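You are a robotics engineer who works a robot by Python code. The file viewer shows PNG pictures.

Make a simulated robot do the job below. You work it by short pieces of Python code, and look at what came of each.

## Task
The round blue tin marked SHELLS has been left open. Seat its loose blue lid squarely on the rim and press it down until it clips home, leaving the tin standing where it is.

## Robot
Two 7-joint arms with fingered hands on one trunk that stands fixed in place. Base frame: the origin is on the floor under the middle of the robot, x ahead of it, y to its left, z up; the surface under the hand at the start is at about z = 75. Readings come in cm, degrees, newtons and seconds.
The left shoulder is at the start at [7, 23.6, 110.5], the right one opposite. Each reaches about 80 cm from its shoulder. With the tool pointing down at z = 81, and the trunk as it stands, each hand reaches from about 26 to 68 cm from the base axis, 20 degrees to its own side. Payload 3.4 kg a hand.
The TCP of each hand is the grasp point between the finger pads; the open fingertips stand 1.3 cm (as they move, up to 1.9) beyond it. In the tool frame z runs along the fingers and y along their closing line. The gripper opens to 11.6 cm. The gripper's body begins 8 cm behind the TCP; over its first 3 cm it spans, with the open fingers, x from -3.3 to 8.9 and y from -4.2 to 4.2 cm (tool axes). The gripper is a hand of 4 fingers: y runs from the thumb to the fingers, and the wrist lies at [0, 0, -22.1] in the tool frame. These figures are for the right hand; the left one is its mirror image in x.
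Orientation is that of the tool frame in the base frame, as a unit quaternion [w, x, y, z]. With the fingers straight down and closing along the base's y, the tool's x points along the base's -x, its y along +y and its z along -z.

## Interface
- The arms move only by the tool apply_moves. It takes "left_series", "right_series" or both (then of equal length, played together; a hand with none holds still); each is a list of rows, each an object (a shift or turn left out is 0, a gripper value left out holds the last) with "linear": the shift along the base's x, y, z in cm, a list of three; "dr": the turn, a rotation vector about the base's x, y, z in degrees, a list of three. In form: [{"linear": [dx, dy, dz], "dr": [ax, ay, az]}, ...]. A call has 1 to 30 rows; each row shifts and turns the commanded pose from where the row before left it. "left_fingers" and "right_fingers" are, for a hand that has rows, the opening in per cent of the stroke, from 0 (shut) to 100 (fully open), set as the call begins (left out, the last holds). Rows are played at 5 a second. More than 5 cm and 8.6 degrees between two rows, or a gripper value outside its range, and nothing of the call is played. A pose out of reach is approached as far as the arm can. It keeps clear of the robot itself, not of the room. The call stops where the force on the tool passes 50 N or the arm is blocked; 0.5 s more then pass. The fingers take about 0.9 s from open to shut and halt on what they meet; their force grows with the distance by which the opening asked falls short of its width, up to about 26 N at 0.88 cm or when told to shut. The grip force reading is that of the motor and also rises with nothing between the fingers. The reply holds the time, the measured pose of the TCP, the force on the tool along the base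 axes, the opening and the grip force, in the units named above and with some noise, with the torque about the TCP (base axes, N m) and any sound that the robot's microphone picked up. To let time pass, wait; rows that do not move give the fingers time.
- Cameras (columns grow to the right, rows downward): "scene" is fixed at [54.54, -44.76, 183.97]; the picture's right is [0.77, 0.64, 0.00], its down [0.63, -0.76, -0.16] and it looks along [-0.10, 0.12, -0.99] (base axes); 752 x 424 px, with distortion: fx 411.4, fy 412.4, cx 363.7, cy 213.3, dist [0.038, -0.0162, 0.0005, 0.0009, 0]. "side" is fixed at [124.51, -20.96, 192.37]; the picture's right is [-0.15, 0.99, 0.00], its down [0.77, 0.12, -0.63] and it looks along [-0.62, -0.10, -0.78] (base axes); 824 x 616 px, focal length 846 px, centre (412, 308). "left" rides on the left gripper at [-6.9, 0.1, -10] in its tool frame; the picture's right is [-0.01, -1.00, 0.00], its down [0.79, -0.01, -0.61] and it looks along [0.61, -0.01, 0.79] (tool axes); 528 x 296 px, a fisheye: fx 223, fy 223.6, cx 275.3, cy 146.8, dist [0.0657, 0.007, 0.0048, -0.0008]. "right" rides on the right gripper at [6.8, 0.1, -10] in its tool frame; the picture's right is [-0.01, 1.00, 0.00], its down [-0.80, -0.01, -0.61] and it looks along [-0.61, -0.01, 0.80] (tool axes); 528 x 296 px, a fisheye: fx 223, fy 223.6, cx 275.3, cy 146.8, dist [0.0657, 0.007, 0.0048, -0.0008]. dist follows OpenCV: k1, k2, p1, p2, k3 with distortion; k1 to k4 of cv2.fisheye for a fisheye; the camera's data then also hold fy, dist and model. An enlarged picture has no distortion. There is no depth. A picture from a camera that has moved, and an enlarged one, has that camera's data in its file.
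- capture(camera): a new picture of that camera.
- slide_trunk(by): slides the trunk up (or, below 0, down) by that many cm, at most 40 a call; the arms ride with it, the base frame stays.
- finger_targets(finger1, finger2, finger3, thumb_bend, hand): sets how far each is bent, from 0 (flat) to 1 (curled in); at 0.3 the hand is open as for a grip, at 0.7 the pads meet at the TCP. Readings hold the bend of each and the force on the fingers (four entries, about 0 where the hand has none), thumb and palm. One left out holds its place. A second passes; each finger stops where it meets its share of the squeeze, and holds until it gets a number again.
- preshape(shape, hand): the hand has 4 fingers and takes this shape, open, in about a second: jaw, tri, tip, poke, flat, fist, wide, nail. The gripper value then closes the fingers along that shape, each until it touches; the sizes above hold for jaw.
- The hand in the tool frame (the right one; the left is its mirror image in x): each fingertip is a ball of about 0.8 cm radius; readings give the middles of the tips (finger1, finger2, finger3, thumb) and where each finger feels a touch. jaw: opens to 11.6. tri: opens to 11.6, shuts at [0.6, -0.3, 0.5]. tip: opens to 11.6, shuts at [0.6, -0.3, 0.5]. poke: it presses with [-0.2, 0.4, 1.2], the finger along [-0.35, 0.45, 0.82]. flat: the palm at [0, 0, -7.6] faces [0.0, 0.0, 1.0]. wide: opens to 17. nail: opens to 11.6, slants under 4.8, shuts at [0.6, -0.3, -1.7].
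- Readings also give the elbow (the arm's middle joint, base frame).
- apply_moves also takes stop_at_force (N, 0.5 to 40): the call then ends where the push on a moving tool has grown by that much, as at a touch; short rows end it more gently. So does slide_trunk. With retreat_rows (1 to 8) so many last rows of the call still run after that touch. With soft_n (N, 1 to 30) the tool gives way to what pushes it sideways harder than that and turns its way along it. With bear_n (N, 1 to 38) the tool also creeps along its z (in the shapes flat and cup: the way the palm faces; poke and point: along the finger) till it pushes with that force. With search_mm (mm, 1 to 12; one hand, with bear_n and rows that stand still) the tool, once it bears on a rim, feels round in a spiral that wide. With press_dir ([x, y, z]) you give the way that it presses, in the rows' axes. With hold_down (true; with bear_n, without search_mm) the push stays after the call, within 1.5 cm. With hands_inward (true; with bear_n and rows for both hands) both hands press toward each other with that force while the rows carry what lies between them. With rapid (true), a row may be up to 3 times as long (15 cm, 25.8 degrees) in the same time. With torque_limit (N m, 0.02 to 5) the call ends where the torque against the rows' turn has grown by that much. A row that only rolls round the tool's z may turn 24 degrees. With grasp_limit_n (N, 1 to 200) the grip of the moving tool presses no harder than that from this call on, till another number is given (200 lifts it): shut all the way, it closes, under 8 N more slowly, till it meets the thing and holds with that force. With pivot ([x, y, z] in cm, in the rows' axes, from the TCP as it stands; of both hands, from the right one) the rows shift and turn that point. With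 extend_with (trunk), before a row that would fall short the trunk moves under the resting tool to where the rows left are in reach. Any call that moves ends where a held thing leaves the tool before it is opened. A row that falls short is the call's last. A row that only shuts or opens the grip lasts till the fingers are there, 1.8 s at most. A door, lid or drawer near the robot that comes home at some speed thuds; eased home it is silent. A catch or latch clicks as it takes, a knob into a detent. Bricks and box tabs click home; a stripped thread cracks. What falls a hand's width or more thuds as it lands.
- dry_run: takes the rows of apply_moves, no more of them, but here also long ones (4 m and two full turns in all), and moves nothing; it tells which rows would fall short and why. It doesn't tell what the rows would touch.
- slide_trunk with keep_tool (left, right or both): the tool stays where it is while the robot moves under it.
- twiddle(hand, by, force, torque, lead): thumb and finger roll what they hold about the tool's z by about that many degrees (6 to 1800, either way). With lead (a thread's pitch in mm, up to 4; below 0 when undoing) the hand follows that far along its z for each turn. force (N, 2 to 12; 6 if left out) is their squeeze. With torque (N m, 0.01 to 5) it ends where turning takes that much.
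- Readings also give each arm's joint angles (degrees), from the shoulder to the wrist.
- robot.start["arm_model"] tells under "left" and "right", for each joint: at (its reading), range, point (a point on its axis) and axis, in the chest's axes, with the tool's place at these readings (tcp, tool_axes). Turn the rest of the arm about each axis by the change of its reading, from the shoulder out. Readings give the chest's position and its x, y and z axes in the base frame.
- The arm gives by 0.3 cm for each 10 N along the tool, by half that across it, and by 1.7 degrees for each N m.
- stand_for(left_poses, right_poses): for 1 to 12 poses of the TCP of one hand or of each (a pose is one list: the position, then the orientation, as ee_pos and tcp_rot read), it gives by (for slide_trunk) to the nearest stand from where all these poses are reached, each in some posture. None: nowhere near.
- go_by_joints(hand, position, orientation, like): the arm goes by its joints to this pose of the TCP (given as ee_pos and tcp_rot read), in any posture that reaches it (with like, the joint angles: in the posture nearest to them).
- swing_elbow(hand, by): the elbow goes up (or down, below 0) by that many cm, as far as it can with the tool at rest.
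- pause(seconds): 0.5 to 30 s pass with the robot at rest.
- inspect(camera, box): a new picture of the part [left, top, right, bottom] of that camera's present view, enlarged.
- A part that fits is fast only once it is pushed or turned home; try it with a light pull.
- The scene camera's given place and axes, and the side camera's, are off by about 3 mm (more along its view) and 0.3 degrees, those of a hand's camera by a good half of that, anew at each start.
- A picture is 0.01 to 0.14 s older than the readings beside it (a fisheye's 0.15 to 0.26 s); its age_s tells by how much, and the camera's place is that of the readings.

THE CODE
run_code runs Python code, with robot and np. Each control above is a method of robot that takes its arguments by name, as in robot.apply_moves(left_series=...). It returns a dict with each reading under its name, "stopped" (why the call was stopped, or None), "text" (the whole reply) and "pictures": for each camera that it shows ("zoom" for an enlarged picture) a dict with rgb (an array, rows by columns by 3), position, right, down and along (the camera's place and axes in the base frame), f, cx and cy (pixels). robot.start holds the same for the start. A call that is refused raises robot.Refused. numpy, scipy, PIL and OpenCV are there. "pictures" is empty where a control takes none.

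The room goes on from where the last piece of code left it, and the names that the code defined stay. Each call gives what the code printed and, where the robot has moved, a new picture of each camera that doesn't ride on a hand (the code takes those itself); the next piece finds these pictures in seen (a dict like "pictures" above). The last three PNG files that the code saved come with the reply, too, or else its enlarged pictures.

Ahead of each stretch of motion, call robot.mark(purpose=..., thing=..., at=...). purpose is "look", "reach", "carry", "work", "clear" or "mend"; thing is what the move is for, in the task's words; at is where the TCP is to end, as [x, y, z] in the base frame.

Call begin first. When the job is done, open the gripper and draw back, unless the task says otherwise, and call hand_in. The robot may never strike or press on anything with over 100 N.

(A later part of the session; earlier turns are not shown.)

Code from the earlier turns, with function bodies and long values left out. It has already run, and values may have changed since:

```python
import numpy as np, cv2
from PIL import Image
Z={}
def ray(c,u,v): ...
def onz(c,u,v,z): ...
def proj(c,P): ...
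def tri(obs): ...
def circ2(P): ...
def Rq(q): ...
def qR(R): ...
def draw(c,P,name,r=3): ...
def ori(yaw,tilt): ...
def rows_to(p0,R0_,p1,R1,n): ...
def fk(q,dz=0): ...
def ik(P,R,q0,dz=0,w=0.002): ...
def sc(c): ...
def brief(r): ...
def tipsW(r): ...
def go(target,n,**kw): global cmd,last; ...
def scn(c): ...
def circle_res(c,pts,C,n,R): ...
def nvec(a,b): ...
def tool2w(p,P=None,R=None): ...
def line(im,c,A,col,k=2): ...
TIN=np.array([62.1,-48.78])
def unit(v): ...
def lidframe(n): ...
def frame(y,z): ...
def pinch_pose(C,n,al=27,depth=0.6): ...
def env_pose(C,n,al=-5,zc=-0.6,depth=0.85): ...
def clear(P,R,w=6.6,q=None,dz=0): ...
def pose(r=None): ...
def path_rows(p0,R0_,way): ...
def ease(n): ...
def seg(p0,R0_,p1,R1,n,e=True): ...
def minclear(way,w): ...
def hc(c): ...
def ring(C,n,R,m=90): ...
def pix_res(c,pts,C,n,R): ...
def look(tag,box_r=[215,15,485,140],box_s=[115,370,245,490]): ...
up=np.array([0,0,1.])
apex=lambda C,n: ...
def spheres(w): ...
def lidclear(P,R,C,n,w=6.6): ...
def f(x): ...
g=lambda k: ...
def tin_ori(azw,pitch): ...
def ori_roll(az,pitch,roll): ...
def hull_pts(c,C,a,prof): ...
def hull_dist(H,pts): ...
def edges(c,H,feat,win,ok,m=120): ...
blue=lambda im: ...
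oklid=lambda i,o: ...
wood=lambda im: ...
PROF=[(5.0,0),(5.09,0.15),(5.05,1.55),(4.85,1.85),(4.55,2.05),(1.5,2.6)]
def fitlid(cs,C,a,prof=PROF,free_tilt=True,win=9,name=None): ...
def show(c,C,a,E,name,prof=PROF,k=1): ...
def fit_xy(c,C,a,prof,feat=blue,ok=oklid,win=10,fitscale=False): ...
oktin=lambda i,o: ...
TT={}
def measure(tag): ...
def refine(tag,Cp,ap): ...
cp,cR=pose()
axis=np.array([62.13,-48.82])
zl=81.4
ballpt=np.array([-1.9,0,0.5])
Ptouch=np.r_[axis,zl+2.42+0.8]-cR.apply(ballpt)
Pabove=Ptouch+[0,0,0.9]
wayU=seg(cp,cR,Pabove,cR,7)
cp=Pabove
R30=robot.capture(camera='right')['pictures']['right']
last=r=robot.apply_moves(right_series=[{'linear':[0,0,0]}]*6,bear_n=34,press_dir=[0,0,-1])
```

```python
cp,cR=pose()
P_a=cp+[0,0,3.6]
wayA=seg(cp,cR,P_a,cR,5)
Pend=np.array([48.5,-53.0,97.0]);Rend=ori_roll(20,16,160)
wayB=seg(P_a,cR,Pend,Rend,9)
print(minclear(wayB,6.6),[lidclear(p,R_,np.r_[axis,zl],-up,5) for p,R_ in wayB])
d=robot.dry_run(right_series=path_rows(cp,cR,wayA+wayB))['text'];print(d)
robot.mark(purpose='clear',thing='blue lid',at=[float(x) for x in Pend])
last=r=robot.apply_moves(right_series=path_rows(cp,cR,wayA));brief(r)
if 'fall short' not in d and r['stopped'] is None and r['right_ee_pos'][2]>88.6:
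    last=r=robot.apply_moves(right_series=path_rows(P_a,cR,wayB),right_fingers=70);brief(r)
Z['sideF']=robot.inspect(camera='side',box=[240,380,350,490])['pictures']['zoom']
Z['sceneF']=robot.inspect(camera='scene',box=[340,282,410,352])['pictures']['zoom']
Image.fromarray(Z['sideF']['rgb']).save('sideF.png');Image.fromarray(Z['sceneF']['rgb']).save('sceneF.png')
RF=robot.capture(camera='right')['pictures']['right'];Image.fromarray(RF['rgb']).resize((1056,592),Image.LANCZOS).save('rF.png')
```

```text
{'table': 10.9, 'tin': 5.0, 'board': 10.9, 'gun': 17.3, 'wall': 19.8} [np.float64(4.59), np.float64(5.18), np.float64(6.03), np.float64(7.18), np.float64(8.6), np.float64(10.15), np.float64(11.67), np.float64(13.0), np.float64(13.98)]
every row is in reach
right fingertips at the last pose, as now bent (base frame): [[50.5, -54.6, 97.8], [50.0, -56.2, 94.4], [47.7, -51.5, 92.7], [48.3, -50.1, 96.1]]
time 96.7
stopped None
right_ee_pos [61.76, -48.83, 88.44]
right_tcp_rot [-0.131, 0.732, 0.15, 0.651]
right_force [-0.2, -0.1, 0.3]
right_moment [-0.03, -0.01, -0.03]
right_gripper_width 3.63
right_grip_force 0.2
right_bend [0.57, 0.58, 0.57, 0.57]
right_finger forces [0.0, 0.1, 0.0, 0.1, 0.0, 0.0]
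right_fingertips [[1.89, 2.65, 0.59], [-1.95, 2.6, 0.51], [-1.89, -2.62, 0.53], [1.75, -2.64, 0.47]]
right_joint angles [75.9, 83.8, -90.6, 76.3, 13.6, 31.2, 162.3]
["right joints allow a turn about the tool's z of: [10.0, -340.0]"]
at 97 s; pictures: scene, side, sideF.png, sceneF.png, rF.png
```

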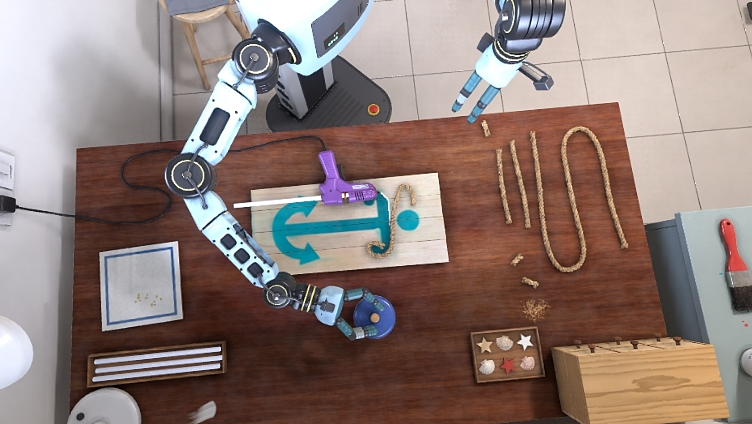

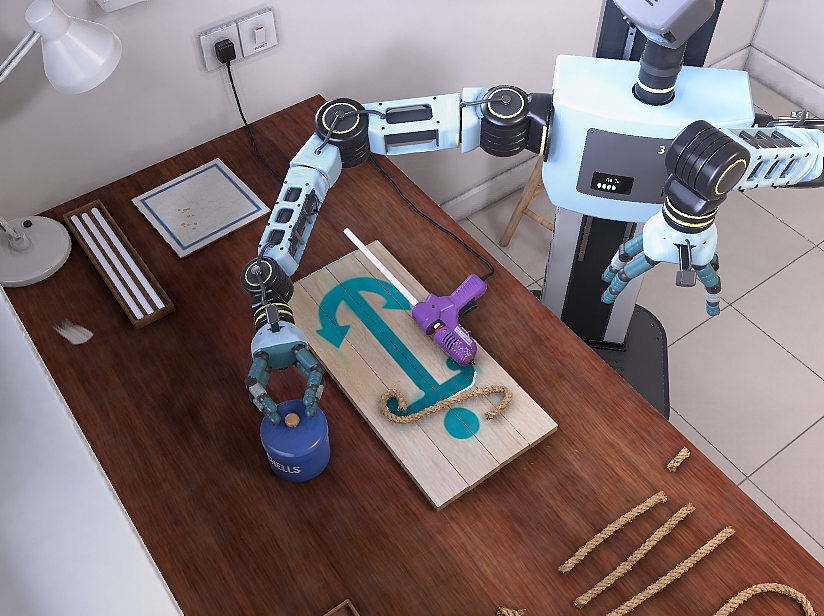

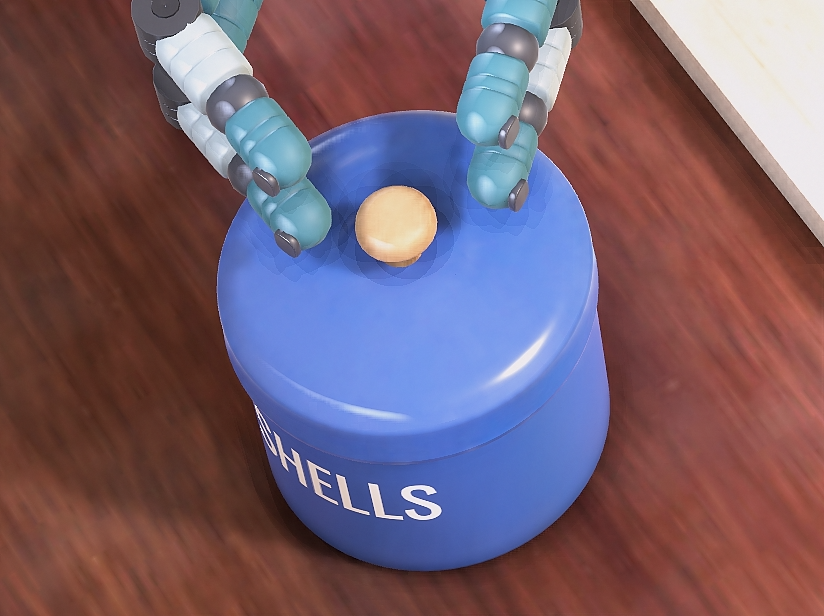

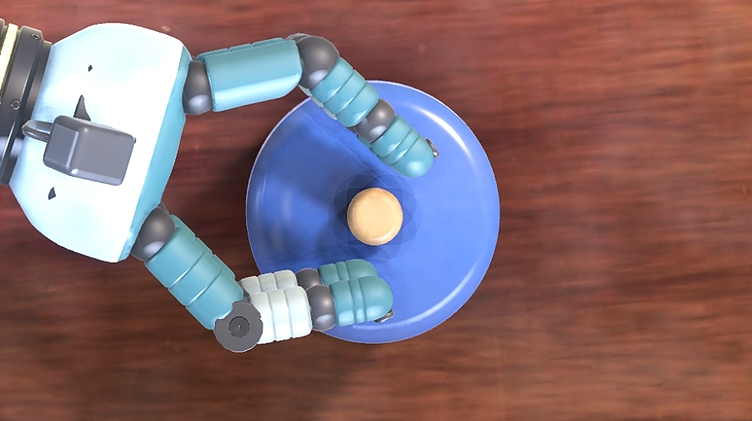

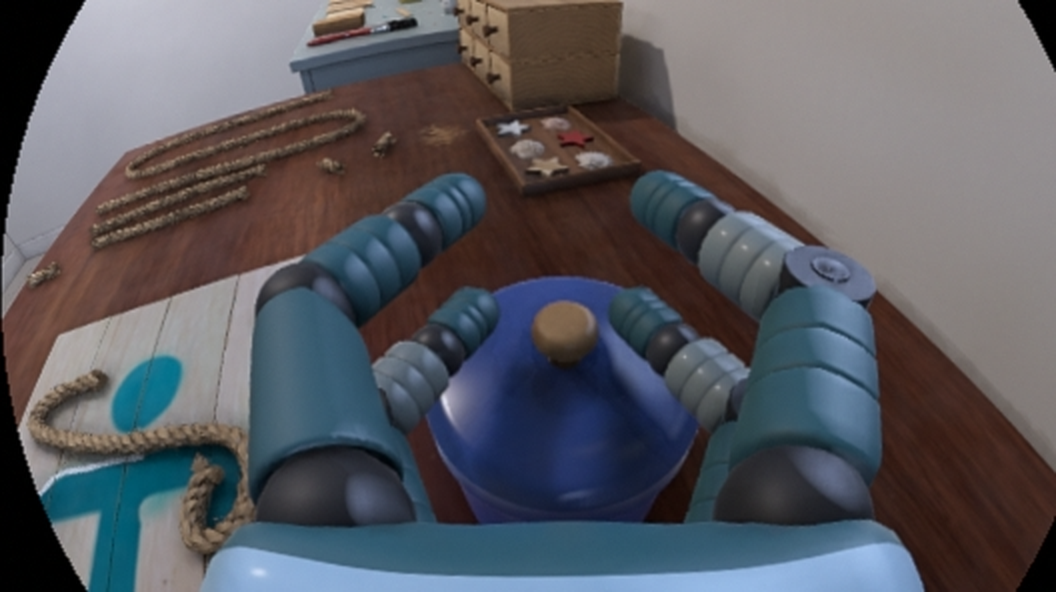

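```python
cp,cR=pose()
wayB=seg(cp,cR,Pend,Rend,10)
print([lidclear(p,R_,np.r_[axis,zl],-up,5) for p,R_ in wayB])
d=robot.dry_run(right_series=path_rows(cp,cR,wayB))['text'];print(d)
if 'fall short' not in d:
    robot.mark(purpose='clear',thing='blue lid',at=[float(x) for x in Pend])
    last=r=robot.apply_moves(right_series=path_rows(cp,cR,wayB),right_fingers=100);brief(r)
Z['sideF']=robot.inspect(camera='side',box=[240,380,350,490])['pictures']['zoom']
Z['sceneF']=robot.inspect(camera='scene',box=[340,282,410,352])['pictures']['zoom']
Image.fromarray(Z['sideF']['rgb']).save('sideF.png');Image.fromarray(Z['sceneF']['rgb']).save('sceneF.png')
x,E,rms=fit_xy(scn(Z['sceneF']),np.r_[TIN,81.4],up,[(rr*0.99,h) for rr,h in PROF]);print('lid centre',x[:2],'tin at start',TT['scene'][:2],rms)
a=robot.start['pictures']['side']['rgb'];b=robot.capture(camera='side')['pictures']['side']['rgb']
ga,gb=cv2.cvtColor(a,cv2.COLOR_RGB2GRAY),cv2.cvtColor(b,cv2.COLOR_RGB2GRAY)
Image.fromarray(np.dstack([ga,gb,gb])).save('diff_room.png')
```

```text
[np.float64(3.12), np.float64(3.76), np.float64(4.64), np.float64(5.79), np.float64(7.18), np.float64(8.73), np.float64(10.3), np.float64(11.78), np.float64(13.04), np.float64(13.98)]
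every row is in reach
right fingertips at the last pose, as now bent (base frame): [[50.4, -54.4, 99.5], [49.9, -55.9, 96.0], [47.7, -51.4, 94.3], [48.2, -49.9, 97.6]]
time 99.2
stopped None
right_ee_pos [48.68, -53.05, 96.96]
right_tcp_rot [-0.003, 0.748, 0.273, 0.605]
right_force [-0.2, 0.6, 0.0]
right_moment [0.0, 0.0, -0.05]
right_gripper_width 16.97
right_grip_force 0.1
right_bend [0.0, 0.0, 0.0, 0.0]
right_finger forces [0.0, 0.0, 0.0, 0.1, 0.1, 0.0]
right_fingertips [[1.95, 9.41, -1.3], [-1.93, 9.31, -1.31], [-1.85, -9.35, -1.3], [1.71, -9.58, -1.39]]
right_joint angles [56.1, 115.0, -64.8, 97.5, -3.2, 35.5, 168.6]
["right joints allow a turn about the tool's z of: [40.0, -360.0]"]
lid centre [ 62.107 -48.81 ] tin at start [ 62.12  -48.746] 0.03206478285455071
at 99 s; pictures: scene, side, sideF.png, sceneF.png, diff_room.png
```

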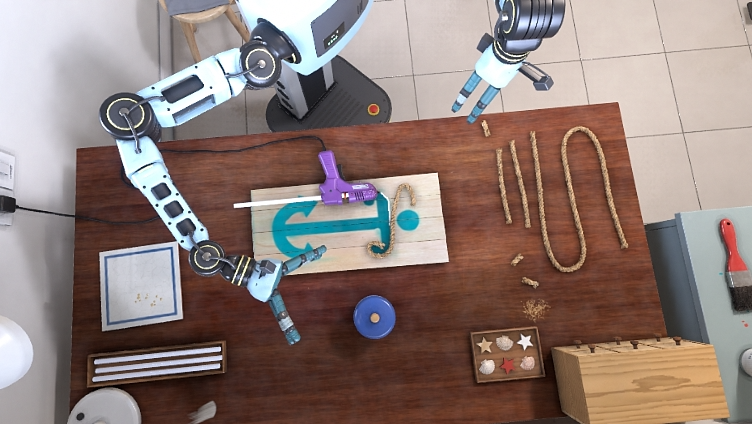

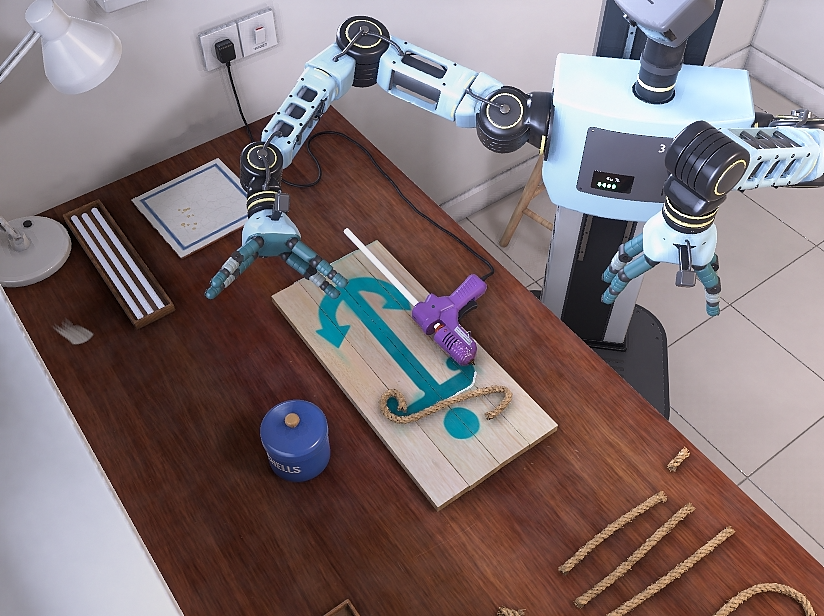

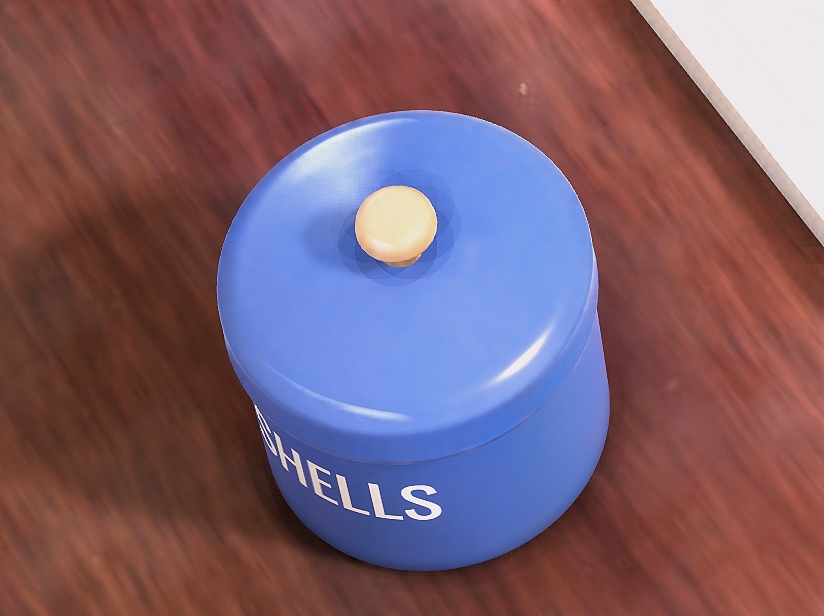

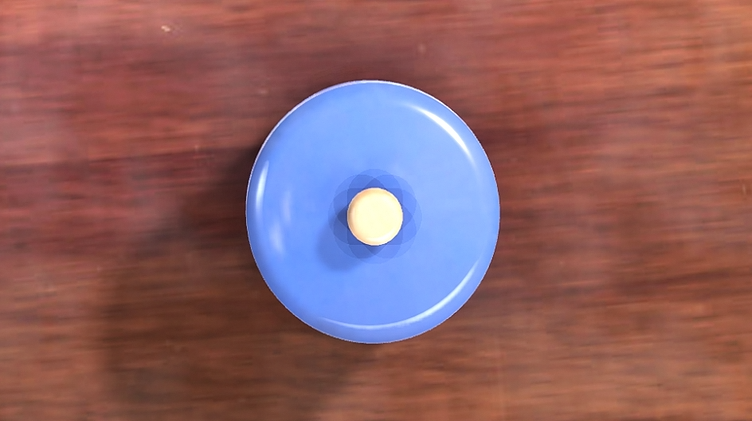

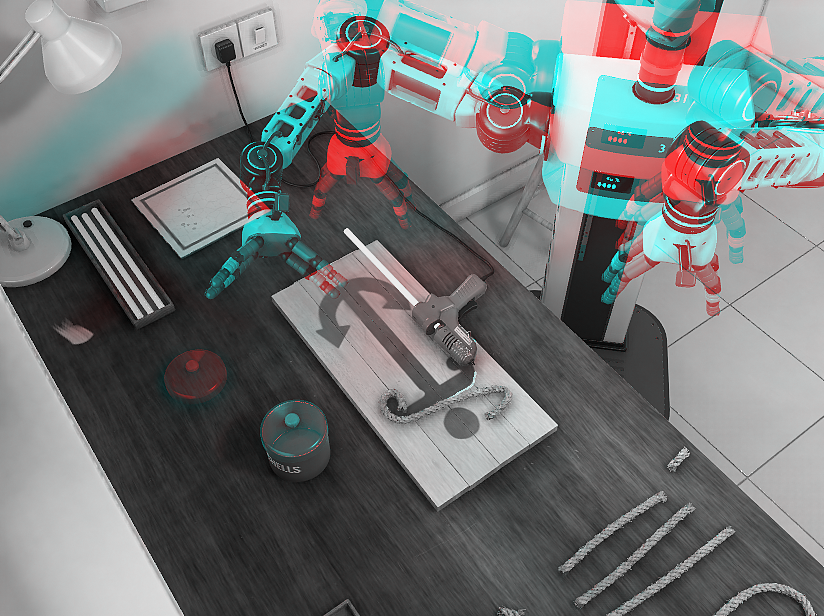

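Request:
hand_in()

```text
Handed in.
```

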